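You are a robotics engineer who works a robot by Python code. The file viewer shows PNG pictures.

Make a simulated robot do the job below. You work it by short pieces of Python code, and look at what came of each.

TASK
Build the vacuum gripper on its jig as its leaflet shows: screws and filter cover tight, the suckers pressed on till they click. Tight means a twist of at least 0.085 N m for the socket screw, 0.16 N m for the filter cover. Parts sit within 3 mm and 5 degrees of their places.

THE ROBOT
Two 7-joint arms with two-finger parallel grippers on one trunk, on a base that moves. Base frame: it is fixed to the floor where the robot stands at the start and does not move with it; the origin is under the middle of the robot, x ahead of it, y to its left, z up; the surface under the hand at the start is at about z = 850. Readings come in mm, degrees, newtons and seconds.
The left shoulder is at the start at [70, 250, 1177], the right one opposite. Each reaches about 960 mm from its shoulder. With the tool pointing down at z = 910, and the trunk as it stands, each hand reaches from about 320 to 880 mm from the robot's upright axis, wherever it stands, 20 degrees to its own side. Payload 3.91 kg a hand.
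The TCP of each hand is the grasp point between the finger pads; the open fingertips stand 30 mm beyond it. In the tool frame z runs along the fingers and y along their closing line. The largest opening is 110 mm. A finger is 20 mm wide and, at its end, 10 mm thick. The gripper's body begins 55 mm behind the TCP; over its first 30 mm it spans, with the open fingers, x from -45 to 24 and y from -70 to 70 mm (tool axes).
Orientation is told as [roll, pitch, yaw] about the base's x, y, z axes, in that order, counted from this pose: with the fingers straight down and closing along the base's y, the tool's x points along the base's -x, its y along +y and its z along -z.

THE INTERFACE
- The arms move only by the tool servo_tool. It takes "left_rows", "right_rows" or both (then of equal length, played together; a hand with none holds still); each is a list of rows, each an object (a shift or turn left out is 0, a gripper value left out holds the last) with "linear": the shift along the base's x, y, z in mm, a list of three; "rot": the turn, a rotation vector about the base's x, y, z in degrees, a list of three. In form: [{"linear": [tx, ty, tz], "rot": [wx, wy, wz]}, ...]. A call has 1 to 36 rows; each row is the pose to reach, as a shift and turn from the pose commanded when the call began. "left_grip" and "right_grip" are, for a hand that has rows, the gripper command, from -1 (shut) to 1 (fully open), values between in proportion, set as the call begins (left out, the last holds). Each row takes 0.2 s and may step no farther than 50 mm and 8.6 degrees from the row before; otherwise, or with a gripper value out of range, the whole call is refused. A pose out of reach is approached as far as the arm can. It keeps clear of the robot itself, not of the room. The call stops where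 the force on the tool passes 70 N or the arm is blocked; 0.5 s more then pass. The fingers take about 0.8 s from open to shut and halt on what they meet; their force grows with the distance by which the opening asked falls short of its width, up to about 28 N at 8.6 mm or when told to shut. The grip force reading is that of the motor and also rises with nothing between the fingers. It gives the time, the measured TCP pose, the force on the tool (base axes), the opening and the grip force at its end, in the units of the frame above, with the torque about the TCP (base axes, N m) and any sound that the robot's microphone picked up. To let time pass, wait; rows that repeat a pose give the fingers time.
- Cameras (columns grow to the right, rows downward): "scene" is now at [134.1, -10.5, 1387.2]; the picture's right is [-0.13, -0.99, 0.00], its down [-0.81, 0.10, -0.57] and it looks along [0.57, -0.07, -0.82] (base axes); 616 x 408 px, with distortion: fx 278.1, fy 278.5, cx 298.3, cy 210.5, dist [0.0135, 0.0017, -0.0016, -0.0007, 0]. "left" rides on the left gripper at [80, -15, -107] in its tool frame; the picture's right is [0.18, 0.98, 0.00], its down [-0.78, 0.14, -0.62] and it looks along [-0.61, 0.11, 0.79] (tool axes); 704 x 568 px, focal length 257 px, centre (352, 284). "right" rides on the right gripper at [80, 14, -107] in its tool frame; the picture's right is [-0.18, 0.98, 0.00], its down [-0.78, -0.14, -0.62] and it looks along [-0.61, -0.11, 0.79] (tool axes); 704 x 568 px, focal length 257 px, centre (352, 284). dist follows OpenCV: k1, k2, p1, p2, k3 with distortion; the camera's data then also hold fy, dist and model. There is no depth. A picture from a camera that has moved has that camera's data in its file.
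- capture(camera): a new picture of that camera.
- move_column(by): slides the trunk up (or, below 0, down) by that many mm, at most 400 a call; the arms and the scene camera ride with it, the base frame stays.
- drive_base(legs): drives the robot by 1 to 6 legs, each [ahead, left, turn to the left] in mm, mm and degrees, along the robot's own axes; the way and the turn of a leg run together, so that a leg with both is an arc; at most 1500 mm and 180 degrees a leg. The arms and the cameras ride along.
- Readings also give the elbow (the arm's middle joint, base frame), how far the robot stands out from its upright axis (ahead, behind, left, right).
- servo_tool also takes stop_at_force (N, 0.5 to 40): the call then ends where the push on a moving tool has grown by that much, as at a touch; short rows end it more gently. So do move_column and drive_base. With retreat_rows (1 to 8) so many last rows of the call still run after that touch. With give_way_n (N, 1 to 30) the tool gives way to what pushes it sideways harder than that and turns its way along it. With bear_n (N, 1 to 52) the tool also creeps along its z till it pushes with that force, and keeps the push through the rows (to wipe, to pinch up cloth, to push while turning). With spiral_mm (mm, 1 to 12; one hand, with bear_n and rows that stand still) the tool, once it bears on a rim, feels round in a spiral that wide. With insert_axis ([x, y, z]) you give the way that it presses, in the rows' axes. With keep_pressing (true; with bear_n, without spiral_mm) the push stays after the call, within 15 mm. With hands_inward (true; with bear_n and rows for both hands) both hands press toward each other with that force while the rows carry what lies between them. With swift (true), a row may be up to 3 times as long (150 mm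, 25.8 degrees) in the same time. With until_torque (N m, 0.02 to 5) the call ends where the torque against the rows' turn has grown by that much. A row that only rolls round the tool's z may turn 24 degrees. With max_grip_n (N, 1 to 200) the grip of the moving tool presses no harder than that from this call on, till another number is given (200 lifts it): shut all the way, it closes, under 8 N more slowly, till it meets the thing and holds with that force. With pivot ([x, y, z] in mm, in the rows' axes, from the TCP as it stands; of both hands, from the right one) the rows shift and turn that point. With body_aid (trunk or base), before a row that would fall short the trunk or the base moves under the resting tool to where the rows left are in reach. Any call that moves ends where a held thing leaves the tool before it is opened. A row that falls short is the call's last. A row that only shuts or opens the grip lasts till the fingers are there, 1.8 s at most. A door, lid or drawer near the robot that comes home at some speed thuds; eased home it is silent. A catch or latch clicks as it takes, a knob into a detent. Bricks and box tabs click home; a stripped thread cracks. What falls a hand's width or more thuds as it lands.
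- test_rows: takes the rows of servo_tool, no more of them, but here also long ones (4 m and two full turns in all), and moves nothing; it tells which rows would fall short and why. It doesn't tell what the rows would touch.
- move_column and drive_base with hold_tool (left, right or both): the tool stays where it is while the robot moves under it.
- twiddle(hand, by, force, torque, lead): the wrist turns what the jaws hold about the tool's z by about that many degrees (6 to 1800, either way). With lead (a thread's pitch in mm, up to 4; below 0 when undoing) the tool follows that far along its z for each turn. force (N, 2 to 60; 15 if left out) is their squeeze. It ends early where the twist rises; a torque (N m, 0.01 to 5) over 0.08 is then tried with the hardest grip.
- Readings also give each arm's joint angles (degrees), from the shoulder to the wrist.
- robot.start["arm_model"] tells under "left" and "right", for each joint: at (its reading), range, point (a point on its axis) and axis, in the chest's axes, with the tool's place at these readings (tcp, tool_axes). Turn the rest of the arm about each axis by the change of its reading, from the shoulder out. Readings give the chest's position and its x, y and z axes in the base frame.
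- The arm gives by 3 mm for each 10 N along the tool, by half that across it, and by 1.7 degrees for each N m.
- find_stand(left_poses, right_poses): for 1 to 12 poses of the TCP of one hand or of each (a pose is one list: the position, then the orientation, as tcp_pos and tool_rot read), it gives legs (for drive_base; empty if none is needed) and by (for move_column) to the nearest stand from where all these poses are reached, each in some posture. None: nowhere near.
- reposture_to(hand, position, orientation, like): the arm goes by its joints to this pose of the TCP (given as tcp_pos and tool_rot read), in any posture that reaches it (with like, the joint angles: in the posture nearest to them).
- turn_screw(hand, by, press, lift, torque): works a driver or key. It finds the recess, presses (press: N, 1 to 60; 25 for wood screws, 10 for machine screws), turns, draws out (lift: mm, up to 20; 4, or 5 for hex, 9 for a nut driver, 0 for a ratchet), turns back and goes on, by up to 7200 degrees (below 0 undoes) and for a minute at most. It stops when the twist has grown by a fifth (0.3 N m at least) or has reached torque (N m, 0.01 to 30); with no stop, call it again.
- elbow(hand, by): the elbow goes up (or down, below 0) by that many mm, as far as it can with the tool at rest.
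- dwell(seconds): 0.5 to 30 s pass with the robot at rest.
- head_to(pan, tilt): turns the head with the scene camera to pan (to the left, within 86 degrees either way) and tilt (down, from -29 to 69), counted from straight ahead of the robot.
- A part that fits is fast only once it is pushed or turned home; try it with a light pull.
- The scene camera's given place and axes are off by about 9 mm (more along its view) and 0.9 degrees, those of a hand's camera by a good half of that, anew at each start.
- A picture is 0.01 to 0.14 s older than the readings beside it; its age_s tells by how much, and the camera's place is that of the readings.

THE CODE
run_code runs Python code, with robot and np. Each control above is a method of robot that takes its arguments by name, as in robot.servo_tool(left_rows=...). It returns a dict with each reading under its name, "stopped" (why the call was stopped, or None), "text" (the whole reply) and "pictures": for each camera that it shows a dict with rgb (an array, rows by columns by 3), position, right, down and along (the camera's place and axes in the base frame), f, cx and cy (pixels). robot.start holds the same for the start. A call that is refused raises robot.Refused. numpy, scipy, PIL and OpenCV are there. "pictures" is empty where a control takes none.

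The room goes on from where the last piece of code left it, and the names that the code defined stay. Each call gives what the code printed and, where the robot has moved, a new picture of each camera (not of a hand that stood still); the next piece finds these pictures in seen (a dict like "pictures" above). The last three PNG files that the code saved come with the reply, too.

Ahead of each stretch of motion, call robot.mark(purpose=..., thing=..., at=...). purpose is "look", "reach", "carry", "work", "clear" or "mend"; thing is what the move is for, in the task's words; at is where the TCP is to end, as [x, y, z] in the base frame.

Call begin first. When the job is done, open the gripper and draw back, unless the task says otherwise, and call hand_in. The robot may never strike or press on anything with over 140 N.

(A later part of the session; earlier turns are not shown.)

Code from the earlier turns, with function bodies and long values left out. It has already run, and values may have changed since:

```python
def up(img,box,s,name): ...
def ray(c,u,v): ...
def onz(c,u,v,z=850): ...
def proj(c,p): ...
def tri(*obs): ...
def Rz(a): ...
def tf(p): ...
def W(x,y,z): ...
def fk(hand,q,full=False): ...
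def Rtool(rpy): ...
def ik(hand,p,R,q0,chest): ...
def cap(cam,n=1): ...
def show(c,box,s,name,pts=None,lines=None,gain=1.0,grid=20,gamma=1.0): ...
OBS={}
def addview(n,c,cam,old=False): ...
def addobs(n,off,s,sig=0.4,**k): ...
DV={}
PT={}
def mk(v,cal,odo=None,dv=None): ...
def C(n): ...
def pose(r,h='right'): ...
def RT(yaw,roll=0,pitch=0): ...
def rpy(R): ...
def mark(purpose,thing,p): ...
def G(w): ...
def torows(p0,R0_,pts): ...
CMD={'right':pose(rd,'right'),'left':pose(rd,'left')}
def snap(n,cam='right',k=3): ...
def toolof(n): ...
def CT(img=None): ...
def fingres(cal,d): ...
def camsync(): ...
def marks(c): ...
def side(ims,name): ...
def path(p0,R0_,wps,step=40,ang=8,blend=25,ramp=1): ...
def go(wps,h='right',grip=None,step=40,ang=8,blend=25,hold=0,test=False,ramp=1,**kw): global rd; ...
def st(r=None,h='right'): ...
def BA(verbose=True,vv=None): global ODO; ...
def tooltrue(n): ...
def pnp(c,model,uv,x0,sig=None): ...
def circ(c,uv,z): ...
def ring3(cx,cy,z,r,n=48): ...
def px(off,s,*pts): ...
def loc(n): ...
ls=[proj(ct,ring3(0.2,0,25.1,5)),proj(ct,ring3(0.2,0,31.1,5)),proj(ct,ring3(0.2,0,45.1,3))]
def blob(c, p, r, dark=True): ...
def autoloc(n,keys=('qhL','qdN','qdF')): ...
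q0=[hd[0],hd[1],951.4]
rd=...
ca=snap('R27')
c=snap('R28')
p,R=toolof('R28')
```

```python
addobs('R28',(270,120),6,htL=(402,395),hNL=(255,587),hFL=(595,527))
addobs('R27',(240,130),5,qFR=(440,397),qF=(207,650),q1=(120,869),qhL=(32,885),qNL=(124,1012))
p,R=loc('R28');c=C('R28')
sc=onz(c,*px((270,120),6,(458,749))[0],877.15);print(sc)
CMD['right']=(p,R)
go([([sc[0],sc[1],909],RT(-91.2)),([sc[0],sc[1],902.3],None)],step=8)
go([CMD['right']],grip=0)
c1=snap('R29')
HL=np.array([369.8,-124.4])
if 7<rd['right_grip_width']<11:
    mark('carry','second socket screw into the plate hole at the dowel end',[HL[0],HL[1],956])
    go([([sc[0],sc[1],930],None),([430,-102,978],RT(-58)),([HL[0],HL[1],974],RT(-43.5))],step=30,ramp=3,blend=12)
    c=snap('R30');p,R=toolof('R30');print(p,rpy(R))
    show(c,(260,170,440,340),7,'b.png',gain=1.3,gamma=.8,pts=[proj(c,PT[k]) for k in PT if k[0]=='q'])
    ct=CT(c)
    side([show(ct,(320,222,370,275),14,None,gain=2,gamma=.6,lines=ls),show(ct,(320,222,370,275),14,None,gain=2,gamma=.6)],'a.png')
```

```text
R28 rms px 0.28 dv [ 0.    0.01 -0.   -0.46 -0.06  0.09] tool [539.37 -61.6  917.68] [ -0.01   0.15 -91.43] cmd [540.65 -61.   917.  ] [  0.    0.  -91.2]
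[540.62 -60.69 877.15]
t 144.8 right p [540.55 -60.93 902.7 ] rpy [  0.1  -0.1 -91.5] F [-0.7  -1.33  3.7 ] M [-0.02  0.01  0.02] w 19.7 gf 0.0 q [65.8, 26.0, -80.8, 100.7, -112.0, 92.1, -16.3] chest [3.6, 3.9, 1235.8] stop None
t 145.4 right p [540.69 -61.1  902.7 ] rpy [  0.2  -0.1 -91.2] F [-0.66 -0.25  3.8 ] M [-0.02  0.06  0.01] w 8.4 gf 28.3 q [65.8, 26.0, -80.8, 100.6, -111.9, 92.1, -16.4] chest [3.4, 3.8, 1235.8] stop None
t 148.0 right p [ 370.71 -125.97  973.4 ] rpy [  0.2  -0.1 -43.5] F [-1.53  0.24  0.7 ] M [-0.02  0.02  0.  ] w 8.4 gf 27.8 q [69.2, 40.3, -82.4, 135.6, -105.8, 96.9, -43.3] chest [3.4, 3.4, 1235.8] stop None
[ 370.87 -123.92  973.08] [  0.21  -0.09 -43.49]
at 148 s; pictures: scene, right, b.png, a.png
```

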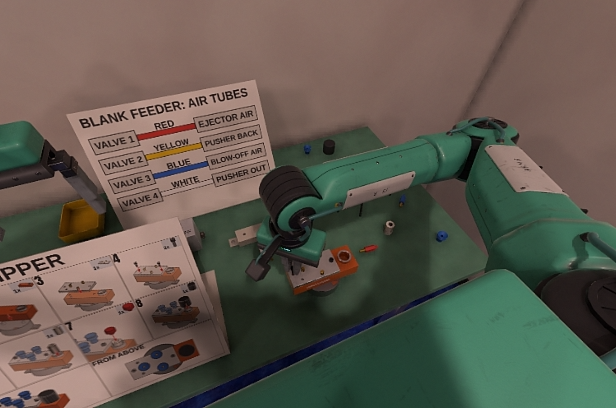

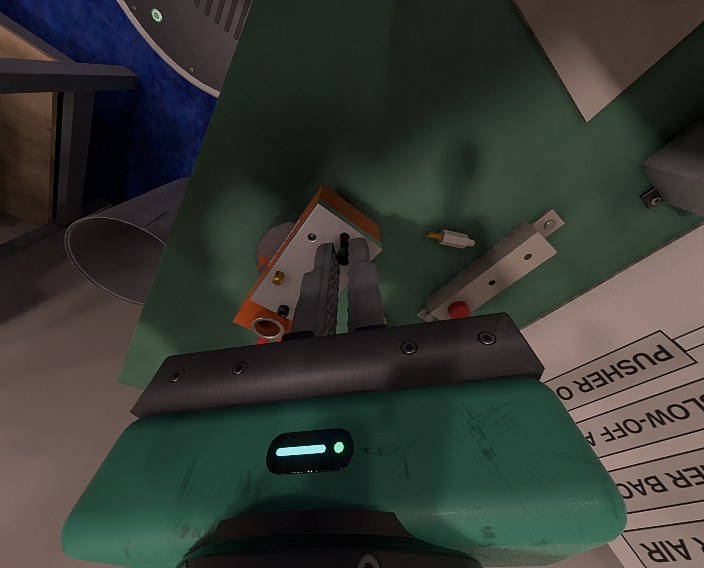

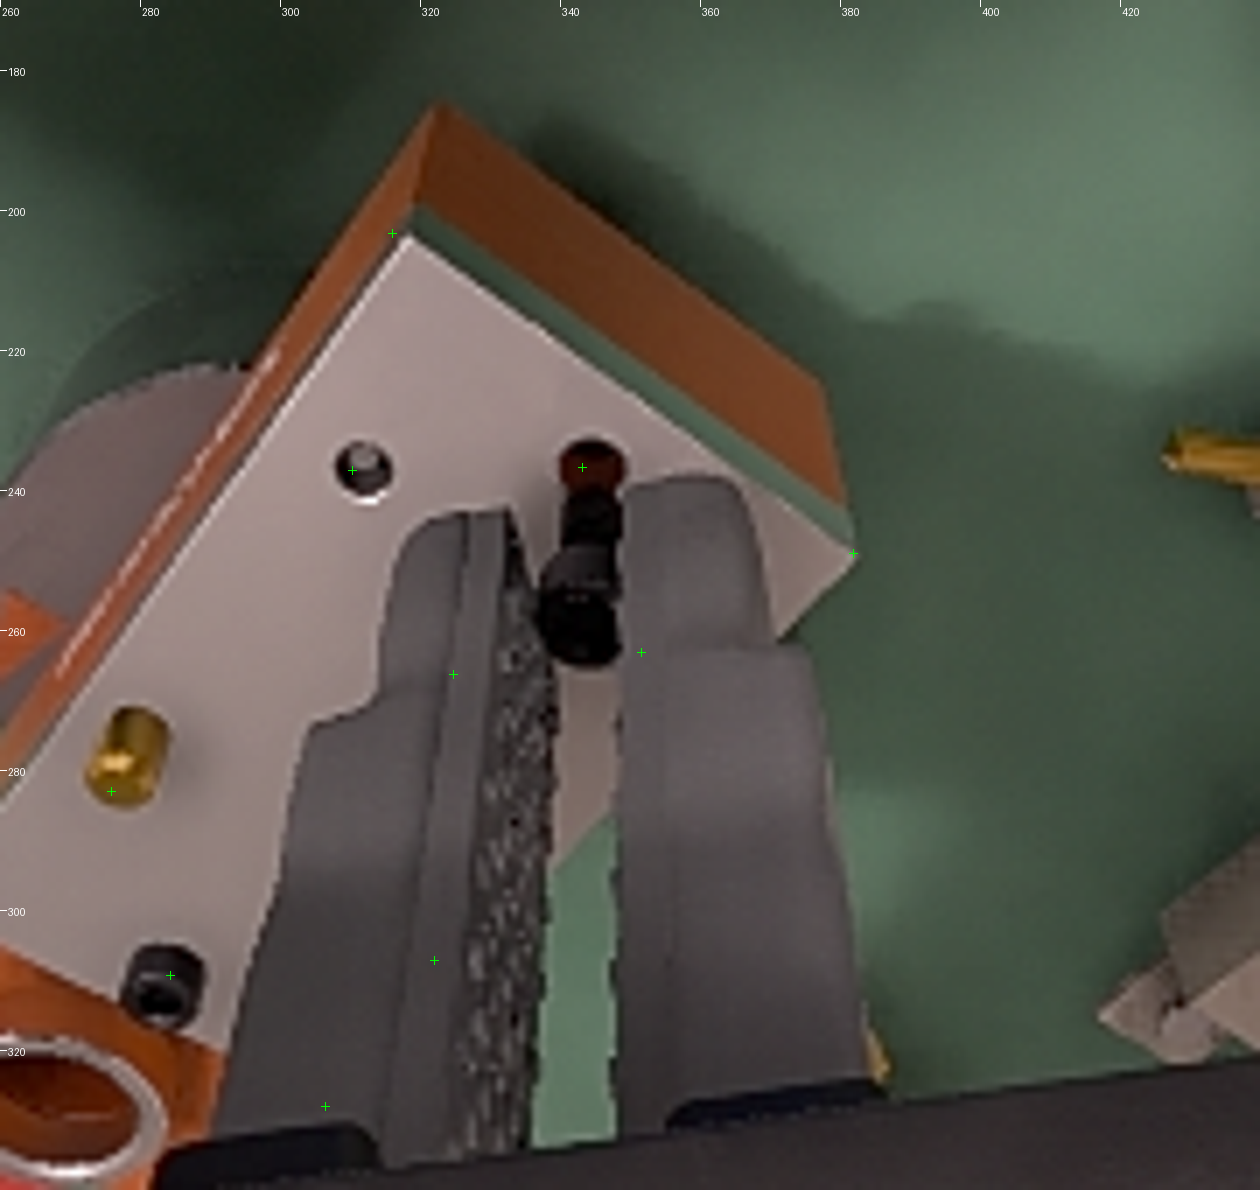

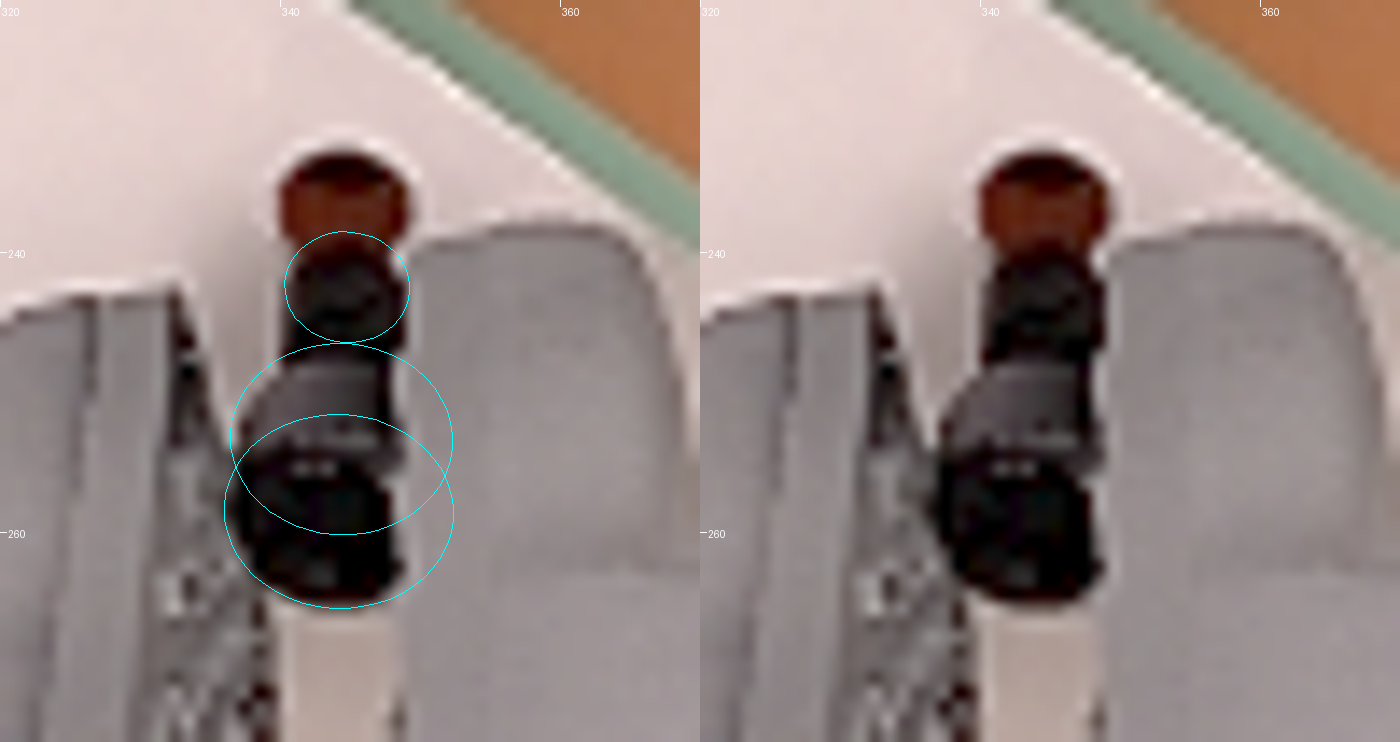

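```python
addobs('R30',(260,170),7,qNL=(409,233),qFL=(858,555),qdN=(364,470),qhL=(592,468),qN=(118,787),jFLb=(820,381),jNLb=(440,99))
p,R=loc('R30');c=C('R30')
h=onz(c,*px((260,170),7,(592,468))[0],920);print(h,R.T@(h-p))
HL=h[:2]
CMD['right']=(p,R)
go([([HL[0],HL[1],968],RT(-43.5)),([HL[0],HL[1],952],None)],step=3,blend=0,stop_at_force=4)
p,R=autoloc('R31',('qdN',));c=C('R31');print('hole in tool',R.T@(np.r_[HL,920]-p))
show(c,(260,170,440,340),7,'b.png',gain=1.3,gamma=.8,pts=[proj(c,PT[k]) for k in PT if k[0]=='q'])
```

```text
R30 rms px 1.86 dv [-0.01  0.04  0.04 -1.   -0.01  1.24] tool [ 369.83 -123.91  974.29] [  0.18  -0.07 -43.46] cmd [ 369.8 -124.4  974. ] [  0.    0.  -43.5]
[ 369.91 -124.38  920.  ] [-0.31 -0.45 54.29]
t 150.2 right p [ 370.58 -126.02  956.2 ] rpy [  0.2   0.  -43.5] F [-0.6   2.35 -0.8 ] M [0.05 0.03 0.  ] w 8.4 gf 27.3 q [67.5, 40.6, -83.9, 135.0, -108.5, 95.5, -44.1] chest [3.7, 2.5, 1235.2] stop stopped in row 9 (right hand): the force on the tool changed by as much as was asked; the commanded pose now lies on the row's line, as far along as the tool got
R31 rms px 0.02 dv [ 0.    0.01 -0.   -0.2   0.01 -0.04] tool [ 369.7  -125.05  955.58] [  0.15   0.03 -43.58] cmd [ 369.91 -125.06  955.63] [  0.15   0.03 -43.58]
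hole in tool [ 0.29  0.54 35.58]
at 150 s; pictures: scene, right, b.png
```

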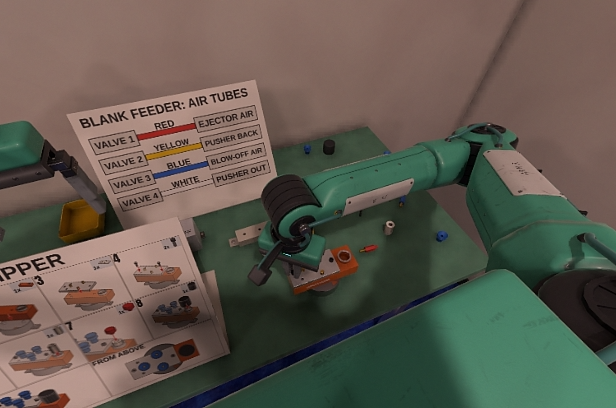

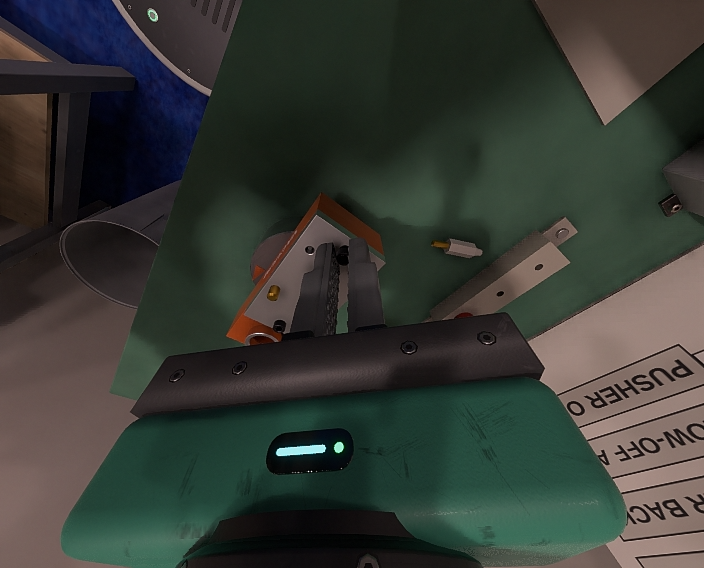

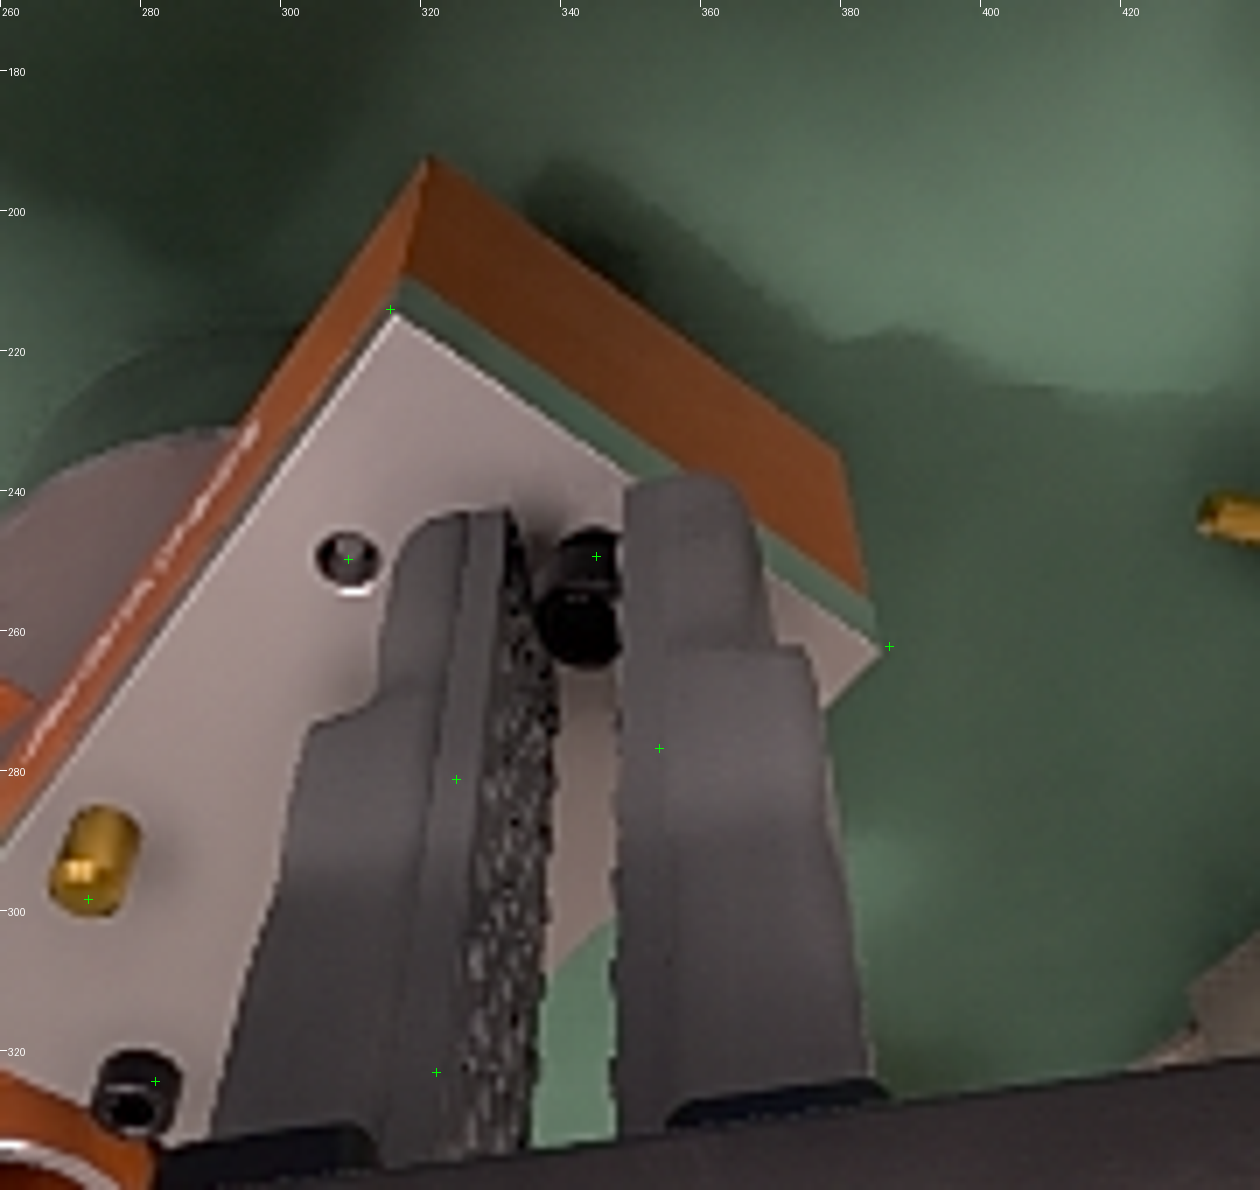

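```python
def stroke(p,yaw,grip,n=4,**kw):
    global rd
    p0,R0_=CMD['right'];y0=rpy(R0_)[2];p=np.array(p,float)
    y0+=360*round((yaw-y0)/360) if abs(yaw-y0)>180 and n<8 else 0
    pts=[(p,RT(y0))]+[(p,RT(y0+(yaw-y0)*(i+1)/n)) for i in range(n)]
    rd=robot.servo_tool(right_rows=torows(p0,R0_,pts),right_grip=G(grip),**kw)
    CMD['right']=pts[-1] if rd['stopped'] is None else (p,RT(rpy(pose(rd)[1])[2]))
    st();return rd
mark('work','second socket screw turned in',[HL[0],HL[1],952])
CMD['right']=(np.array([369.7,-124.8,955.7]),RT(-43.6,0.1,0))
YA,YB=-44.5,-139.5;turned=0
def zof(t): return max(955.7+1.3-t/360.,952.2)
for i in range(4):
    stroke([HL[0],HL[1],955.0 if i==0 else zof(turned+95)],YB if i else -139,0);turned+=95
    if rd['stopped'] or np.linalg.norm(rd['right_ft_force'])>10: break
    stroke(CMD['right'][0] if i else [HL[0],HL[1],955.3],YA,15.5)
    if rd['stopped'] or np.linalg.norm(rd['right_ft_force'])>6: break
c=snap('R32');ct=CT(c)
side([show(ct,(320,222,370,275),14,None,gain=2,gamma=.6,lines=ls[:2]),show(ct,(320,222,370,275),14,None,gain=2,gamma=.6)],'a.png')
```

```text
t 151.8 right p [ 371.2  -125.86  955.8 ] rpy [   0.    -0.2 -139. ] F [-0.2  -1.44  2.4 ] M [-0.01  0.07  0.01] w 8.4 gf 27.7 q [61.4, 39.5, -77.6, 134.6, -110.2, 100.7, 49.7] chest [3.9, 2.1, 1235.6] stop None
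t 153.6 right p [ 371.5  -125.67  955.5 ] rpy [ -0.1  -0.2 -44.2] F [ 0.63 -0.06 -0.6 ] M [-0.02 -0.02 -0.01] w 15.7 gf 0.1 q [70.2, 40.4, -86.7, 134.8, -107.8, 94.0, -42.5] chest [4.1, 2.4, 1235.3] stop None
t 155.1 right p [ 370.58 -127.01  955.1 ] rpy [  -0.2   -0.4 -139.7] F [-3.4  -0.02 -0.2 ] M [-0.04  0.19  0.01] w 8.8 gf 27.7 q [61.4, 39.6, -77.4, 134.5, -109.8, 100.6, 50.2] chest [3.8, 2.0, 1235.3] stop None
t 156.8 right p [ 370.98 -124.89  957.  ] rpy [ -0.2  -0.1 -44.2] F [-0.01 -0.76 -0.1 ] M [-0.05 -0.01  0.  ] w 16.0 gf 0.0 q [70.2, 40.4, -86.5, 134.7, -107.5, 94.0, -42.8] chest [4.1, 2.5, 1235.3] stop None
t 158.4 right p [ 370.26 -125.77  956.1 ] rpy [  -0.2   -0.4 -139.4] F [-0.2  -1.44  2.4 ] M [-0.04  0.03 -0.02] w 8.7 gf 27.9 q [61.5, 39.6, -77.4, 134.6, -109.8, 100.6, 50.1] chest [3.8, 2.0, 1235.6] stop None
t 160.1 right p [ 370.5  -126.21  957.1 ] rpy [ -0.1  -0.1 -44. ] F [0.53 0.2  0.1 ] M [-0.04  0.02  0.01] w 15.4 gf 0.1 q [70.5, 40.7, -86.7, 134.8, -107.3, 93.8, -42.9] chest [4.1, 2.4, 1234.7] stop None
t 161.8 right p [ 369.32 -124.92  957.7 ] rpy [  -0.1   -0.1 -139.6] F [-2.78 -0.84  2.5 ] M [0.03 0.14 0.02] w 9.0 gf 27.6 q [61.4, 39.7, -77.4, 134.7, -110.1, 100.5, 50.0] chest [2.6, 2.1, 1236.4] stop None
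t 163.5 right p [ 371.33 -124.83  957.8 ] rpy [ -0.1  -0.1 -44.1] F [ 1.13 -0.17  0.2 ] M [ 0.01 -0.    0.01] w 15.6 gf 0.2 q [70.6, 40.5, -87.0, 134.7, -107.4, 93.5, -42.7] chest [4.8, 1.7, 1235.2] stop None
at 163 s; pictures: scene, right, a.png
```

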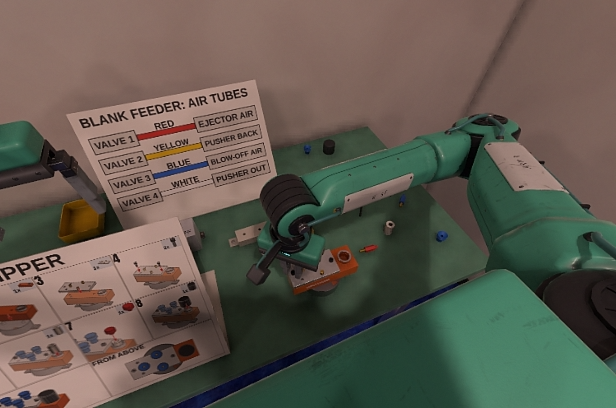

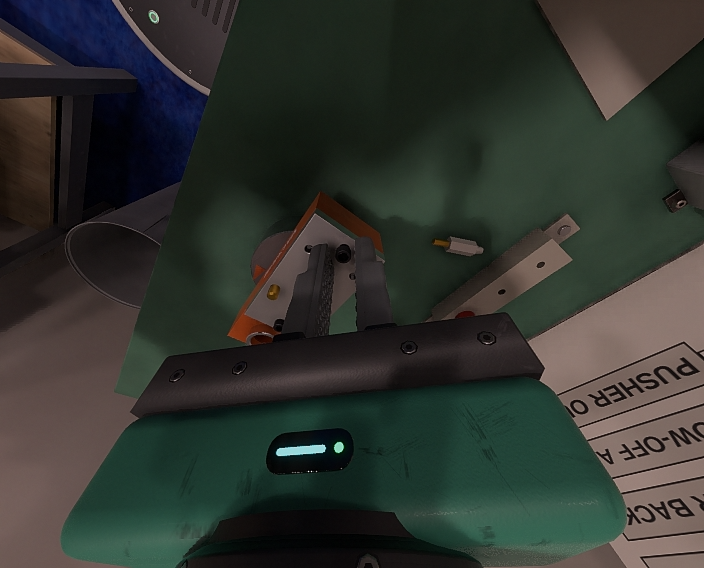

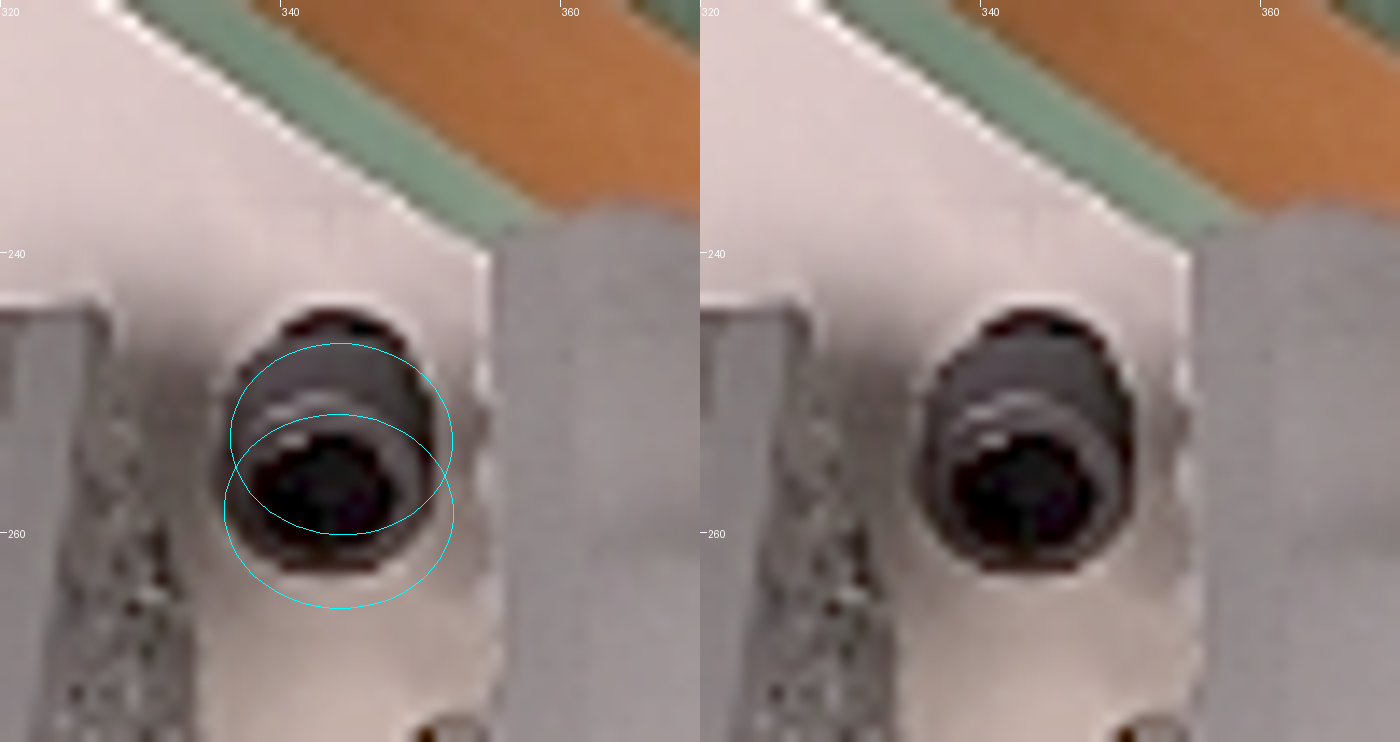

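```python
HLc=HL+np.array([-0.5,-0.1])
for i in range(14):
    stroke([HLc[0],HLc[1],zof(turned+95)-0.3],YB,0);turned+=95
    if rd['stopped'] or np.linalg.norm(rd['right_ft_force'])>10: break
    stroke(CMD['right'][0],YA,15.5)
    if rd['stopped'] or np.linalg.norm(rd['right_ft_force'])>6: break
print(turned)
p,R=autoloc('R33',('qdN',));c=C('R33');ct=CT(c)
side([show(ct,(320,222,370,275),14,None,gain=2,gamma=.6,lines=ls[:2]),show(ct,(320,222,370,275),14,None,gain=2,gamma=.6)],'a.png')
```

```text
t 165.1 right p [ 369.02 -126.09  954.7 ] rpy [  -0.3   -0.3 -139.4] F [-1.8  -0.84 -0.1 ] M [-0.05 -0.04 -0.06] w 8.7 gf 27.6 q [61.7, 39.8, -77.8, 134.7, -109.8, 100.2, 50.1] chest [4.7, 1.5, 1235.3] stop None
t 166.8 right p [ 369.97 -126.41  955.  ] rpy [ -0.3  -0.1 -44.1] F [ 0.29 -0.57  0.4 ] M [-0.   -0.01 -0.01] w 15.9 gf 0.1 q [70.7, 40.3, -87.1, 134.7, -107.3, 93.7, -42.6] chest [4.8, 1.8, 1234.9] stop None
t 168.5 right p [ 370.29 -125.45  954.7 ] rpy [  -0.3   -0.3 -139.4] F [-0.23 -0.77  2.  ] M [-0.01  0.02  0.02] w 8.8 gf 28.4 q [61.7, 39.8, -77.9, 134.6, -110.0, 100.1, 49.9] chest [4.6, 1.6, 1235.7] stop None
t 170.2 right p [ 370.04 -127.97  955.3 ] rpy [ -0.3   0.  -44. ] F [0.22 0.01 0.8 ] M [-0.04  0.03  0.02] w 15.5 gf 0.0 q [70.8, 40.5, -87.3, 134.7, -107.4, 93.5, -42.7] chest [4.8, 1.8, 1235.2] stop None
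t 171.9 right p [ 371.09 -125.37  954.6 ] rpy [  -0.2   -0.4 -139.7] F [-0.   -1.97  0.8 ] M [ 0.01 -0.01 -0.01] w 9.0 gf 27.8 q [61.9, 39.7, -78.0, 134.6, -109.7, 100.1, 50.4] chest [4.1, 1.5, 1235.7] stop None
t 173.5 right p [ 371.14 -125.51  954.2 ] rpy [ -0.2   0.1 -44.2] F [ 1.04 -0.13 -0.5 ] M [-0.03 -0.02 -0.01] w 15.8 gf 0.2 q [70.5, 40.6, -87.3, 134.6, -107.7, 93.3, -42.7] chest [3.8, 3.1, 1236.2] stop None
t 175.2 right p [ 370.7  -125.75  954.3 ] rpy [  -0.3   -0.4 -139.6] F [-1.52 -0.96  0.4 ] M [-0.04  0.02  0.01] w 8.2 gf 27.9 q [61.7, 39.8, -77.9, 134.6, -109.8, 100.1, 50.2] chest [4.1, 1.3, 1235.0] stop None
t 176.8 right p [ 370.79 -124.81  954.3 ] rpy [  0.1  -0.1 -44.1] F [-0.12  0.71 -0.5 ] M [-0.   -0.03  0.  ] w 15.5 gf 0.0 q [70.7, 40.5, -87.4, 134.8, -107.6, 93.3, -42.4] chest [4.1, 1.7, 1234.7] stop None
t 178.5 right p [ 370.87 -125.61  954.1 ] rpy [  -0.4    0.1 -139.2] F [-0.59  2.12  0.2 ] M [ 0.03  0.03 -0.03] w 8.9 gf 28.1 q [61.7, 40.1, -77.9, 134.8, -110.1, 99.7, 49.9] chest [3.3, 0.9, 1234.4] stop None
t 179.9 right p [ 371.52 -125.13  953.8 ] rpy [ -0.4  -0.1 -44.3] F [-1.16  0.84  0.2 ] M [0. 0. 0.] w 15.6 gf 0.1 q [70.5, 40.4, -87.3, 134.6, -107.6, 93.6, -42.6] chest [3.3, 0.7, 1234.9] stop None
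t 181.6 right p [ 371.53 -125.35  953.9 ] rpy [  -0.3    0.1 -139.4] F [0.98 2.19 1.7 ] M [ 0.01 -0.06  0.02] w 8.7 gf 28.1 q [61.2, 40.0, -77.6, 134.8, -110.5, 100.0, 49.8] chest [3.8, 1.8, 1236.8] stop None
t 183.2 right p [ 371.74 -124.9   954.1 ] rpy [ -0.2  -0.1 -44.3] F [-0.63  0.06 -0.3 ] M [ 0.04 -0.01  0.01] w 15.7 gf 0.1 q [70.3, 40.5, -87.0, 134.7, -107.7, 93.7, -42.6] chest [4.1, 2.0, 1236.1] stop None
t 184.9 right p [ 371.75 -125.12  953.6 ] rpy [  -0.1   -0.5 -139.5] F [-0.45 -1.    0.2 ] M [-0.03 -0.01 -0.03] w 8.7 gf 28.0 q [61.5, 39.6, -77.8, 134.5, -110.1, 100.4, 50.2] chest [4.1, 1.6, 1236.4] stop None
t 186.6 right p [ 371.13 -125.28  953.5 ] rpy [ -0.2  -0.1 -44.3] F [ 0.18 -0.08 -0.1 ] M [-0.   -0.03 -0.02] w 15.7 gf 0.1 q [70.2, 40.5, -87.2, 134.7, -107.9, 93.5, -42.5] chest [4.5, 3.1, 1235.3] stop None
t 188.2 right p [ 371.52 -125.13  953.5 ] rpy [  -0.5   -0.1 -139.4] F [0.99 0.98 2.5 ] M [ 0.03  0.03 -0.02] w 8.6 gf 27.4 q [61.5, 39.9, -77.9, 134.6, -110.2, 99.9, 49.9] chest [4.3, 3.2, 1235.2] stop None
t 189.9 right p [ 372.05 -124.93  953.3 ] rpy [ -0.1  -0.2 -44.2] F [ 0.44 -0.74 -0.3 ] M [-0.03 -0.02 -0.01] w 16.1 gf 0.1 q [70.7, 40.5, -87.5, 134.7, -107.9, 93.3, -42.3] chest [4.5, 3.2, 1234.8] stop None
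t 191.6 right p [ 370.8  -126.01  952.9 ] rpy [  -0.3   -0.3 -139.5] F [-1.11 -1.26  2.1 ] M [-0.08  0.05  0.  ] w 8.2 gf 27.1 q [61.5, 39.8, -78.0, 134.6, -110.2, 100.0, 50.1] chest [4.3, 2.8, 1235.2] stop None
t 193.2 right p [ 370.72 -124.23  952.5 ] rpy [ -0.4  -0.3 -44.3] F [ 0.72 -0.1   0.7 ] M [-0.02 -0.01 -0.01] w 15.6 gf 0.0 q [70.5, 40.3, -87.5, 134.5, -107.8, 93.5, -42.5] chest [4.5, 3.2, 1235.5] stop None
t 194.9 right p [ 369.84 -127.44  952.3 ] rpy [  -0.4   -0.1 -139.4] F [-0.01 -0.76  0.  ] M [ 0.03 -0.08  0.  ] w 8.9 gf 28.1 q [61.3, 40.0, -77.9, 134.6, -110.4, 99.8, 49.8] chest [4.5, 3.3, 1235.5] stop None
t 196.6 right p [ 369.68 -126.83  952.5 ] rpy [ -0.   -0.1 -44.3] F [ 0.31 -0.03 -0.6 ] M [0. 0. 0.] w 15.7 gf 0.1 q [70.4, 40.5, -87.6, 134.7, -108.3, 93.1, -42.4] chest [3.3, 2.5, 1237.9] stop None
t 198.6 right p [ 369.88 -127.35  952.4 ] rpy [  -0.3   -0.3 -139. ] F [ 0.09  1.93 -0.6 ] M [-0.02 -0.02  0.02] w 8.5 gf 28.1 q [61.3, 39.8, -78.0, 134.5, -110.4, 100.0, 49.6] chest [3.4, 2.6, 1237.7] stop None
t 200.3 right p [ 370.03 -125.78  952.8 ] rpy [ -0.3  -0.1 -44.2] F [ 0.69 -0.42 -0.6 ] M [-0.01  0.02  0.  ] w 15.4 gf 0.0 q [71.1, 40.6, -88.1, 134.7, -107.6, 93.0, -42.4] chest [3.8, 1.8, 1235.0] stop None
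t 202.0 right p [ 370.24 -125.32  952.5 ] rpy [  -0.2    0.  -139.4] F [0.51 1.63 2.5 ] M [ 0.03 -0.01  0.02] w 9.0 gf 27.8 q [61.7, 40.1, -78.4, 134.7, -110.4, 99.5, 49.9] chest [3.5, 2.0, 1235.5] stop None
t 203.6 right p [ 370.12 -125.82  952.6 ] rpy [ -0.4  -0.3 -44.3] F [0.24 0.55 0.5 ] M [-0.01 -0.02 -0.04] w 15.8 gf 0.0 q [70.8, 40.6, -87.9, 134.8, -107.9, 93.1, -42.4] chest [3.8, 1.8, 1235.2] stop None
t 205.3 right p [ 370.07 -125.69  951.4 ] rpy [  -0.2   -0.1 -139.5] F [-0.26  1.87 -0.1 ] M [ 0.03 -0.03  0.  ] w 8.7 gf 27.8 q [61.3, 40.0, -78.3, 134.7, -110.7, 99.7, 50.1] chest [3.8, 0.9, 1236.0] stop None
t 207.0 right p [ 370.1  -125.37  951.9 ] rpy [ -0.1  -0.3 -44.1] F [-0.12 -0.27  0.1 ] M [ 0.01 -0.01  0.01] w 15.7 gf 0.0 q [70.4, 40.6, -87.6, 134.8, -108.1, 93.3, -42.5] chest [5.3, 3.6, 1235.3] stop None
t 208.6 right p [ 370.16 -125.73  950.9 ] rpy [  -0.4    0.  -139.4] F [ 1.28  2.39 -0.2 ] M [-0.04 -0.04 -0.01] w 8.6 gf 28.0 q [61.3, 40.1, -78.1, 134.7, -110.6, 99.6, 49.8] chest [5.3, 3.9, 1235.2] stop None
t 210.3 right p [ 370.04 -126.    951.3 ] rpy [  0.   -0.2 -44. ] F [-0.01 -0.76  1.1 ] M [-0.01 -0.01 -0.01] w 15.4 gf 0.0 q [70.3, 40.8, -87.7, 134.8, -108.4, 92.9, -42.9] chest [4.2, 2.1, 1236.5] stop None
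1710
R33 rms px 0.15 dv [-0.03  0.03 -0.02 -6.62 -3.61  0.38] tool [ 363.56 -131.21  952.28] [ -0.09  -0.13 -44.05] cmd [ 369.41 -124.48  951.95] [  0.    0.  -44.5]
at 210 s; pictures: scene, right, a.png
```

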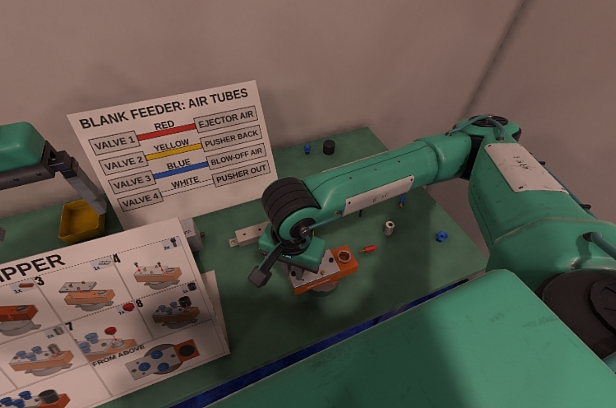

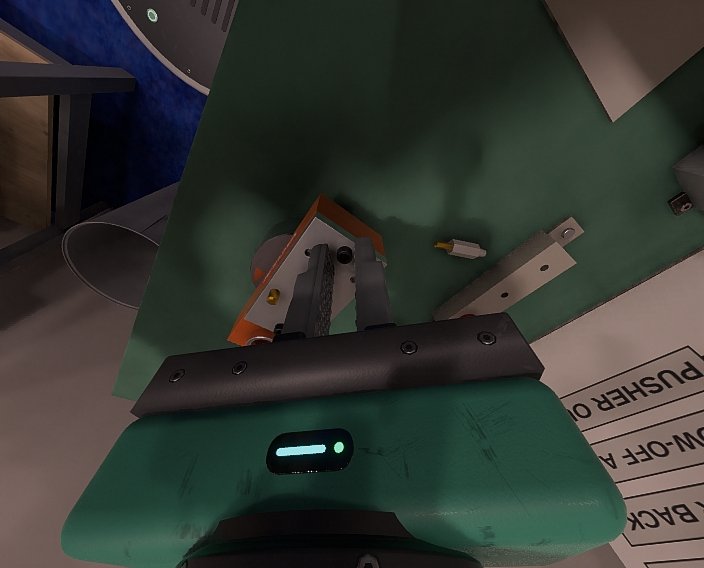

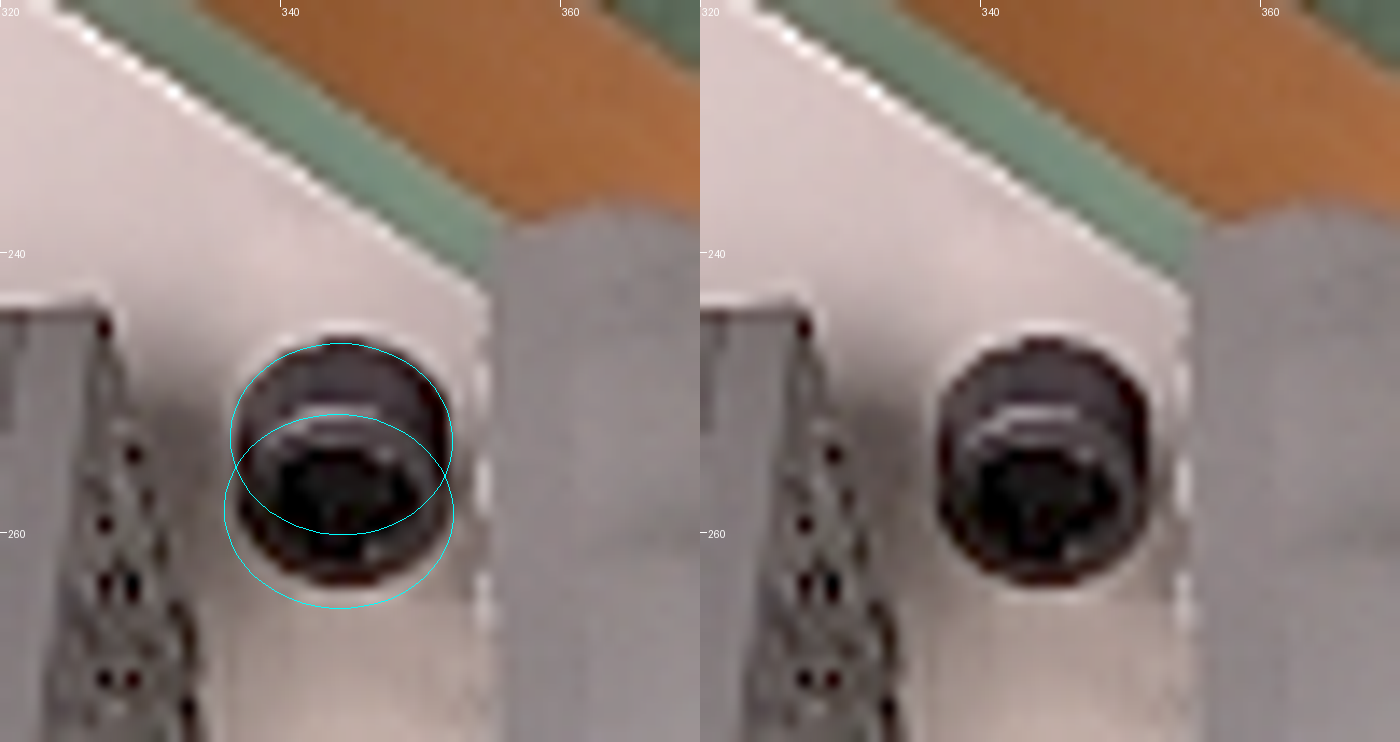

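```python
del OBS[('R33','qdN')];DV.pop('R33')
mark('work','second socket screw tightened',[HL[0],HL[1],952])
for i in range(3):
    rd=robot.twiddle(hand='right',by=94,force=20,torque=0.12,lead=1.0);st()
    if rd['stopped']: break
c=snap('R34');ct=CT(c)
side([show(ct,(320,222,370,275),14,None,gain=2,gamma=.6,lines=ls[:2]),show(ct,(320,222,370,275),14,None,gain=2,gamma=.6)],'a.png')
```

```text
t 215.2 right p [ 369.89 -125.61  951.7 ] rpy [   0.    -0.4 -138.4] F [ 0.48  0.33 -0.2 ] M [-0.01 -0.01  0.  ] w 16.1 gf 0.0 q [56.7, 38.9, -73.3, 134.5, -112.1, 103.8, 47.4] chest [4.2, 2.1, 1236.2] stop None
   >> fingers rolled: 94.0
   >> strokes: 2
t 220.6 right p [ 370.91 -125.29  953.6 ] rpy [  0.4   0.1 127.6] F [-0.28 -0.64  0.  ] M [0.   0.01 0.01] w 16.7 gf 0.0 q [43.4, 33.9, -59.2, 134.4, -118.1, 115.4, 135.8] chest [3.4, 2.2, 1235.6] stop None
   >> fingers rolled: 94.0
   >> strokes: 2
t 242.0 right p [ 366.82 -124.13  952.1 ] rpy [  0.5  -0.4 127.6] F [-0.05  0.13  0.3 ] M [-0.01  0.03  0.01] w 15.4 gf 0.0 q [60.8, 39.3, -77.4, 134.7, -110.2, 100.8, 143.3] chest [4.4, 1.5, 1234.0] stop None
   >> fingers rolled: 94.0
   >> strokes: 4
at 242 s; pictures: scene, right, a.png
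```

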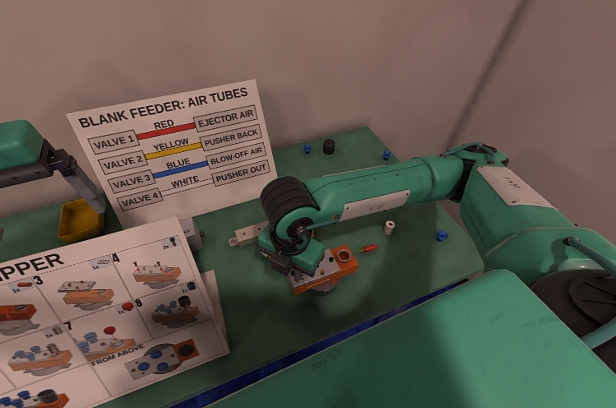

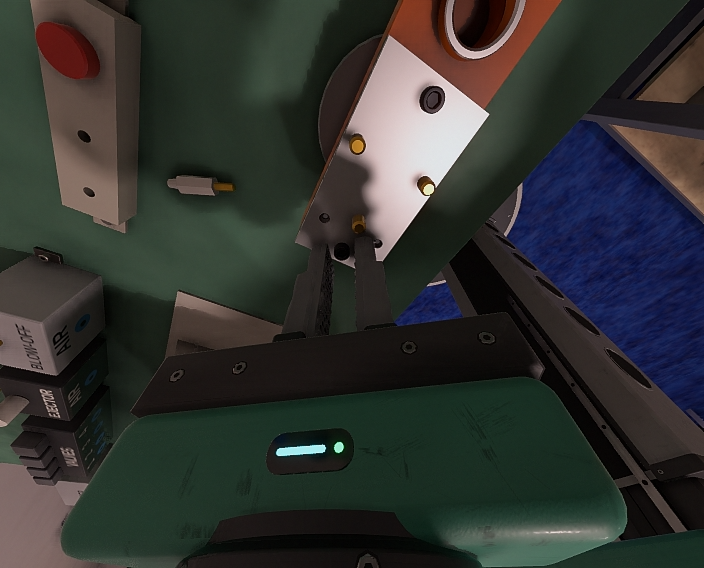

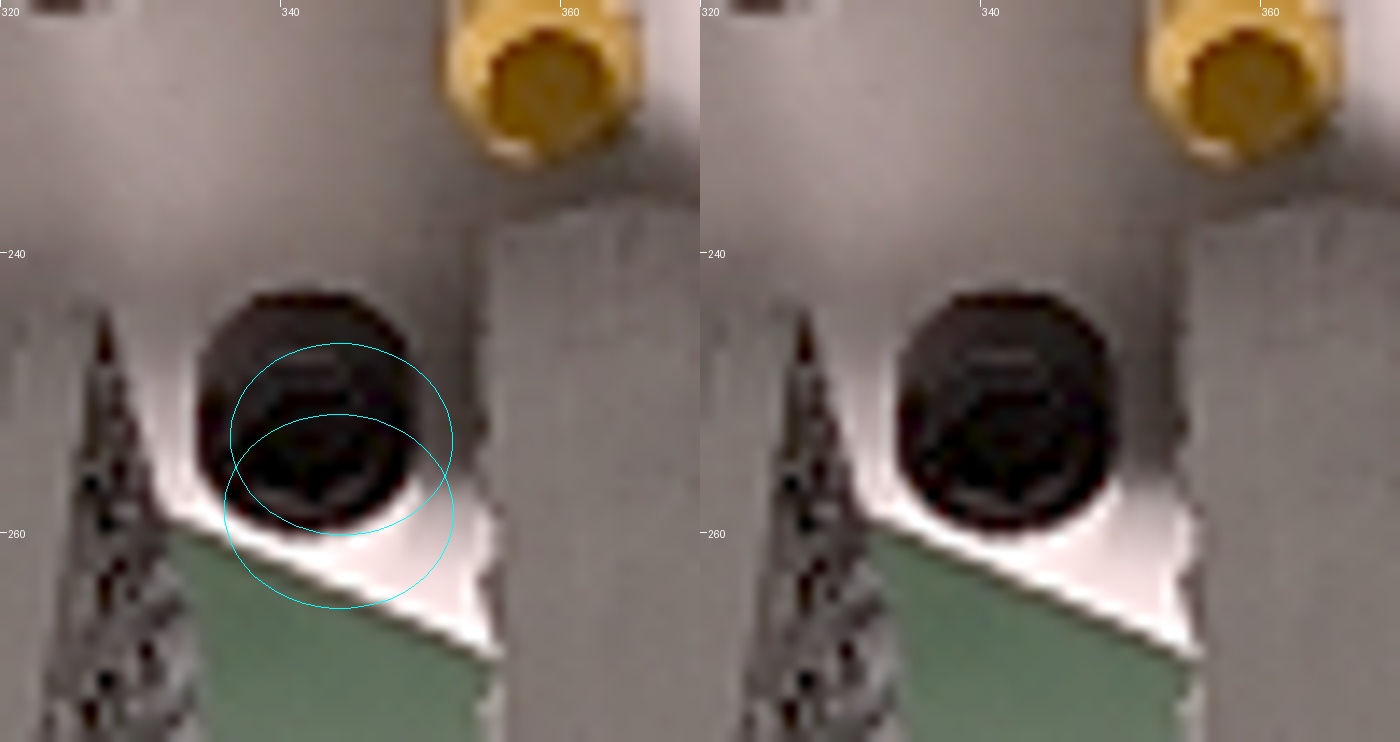

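```python
show(c,(280,0,560,290),5,'a.png',gain=1.2,gamma=.8,pts=[proj(c,PT[k]) for k in PT if k[0]=='q'],lines=[proj(c,ring3(367.5,-191.3,880.3,44))])
show(c,(0,0,260,260),5,'b.png',gain=1.3,gamma=.8,pts=[proj(c,PT[k]) for k in PT if k[0]=='h' or k=='redt'])
print(toolof('R34')[0])
```

```text
[ 366.55 -123.77  952.42]
at 242 s; pictures: a.png, b.png
```

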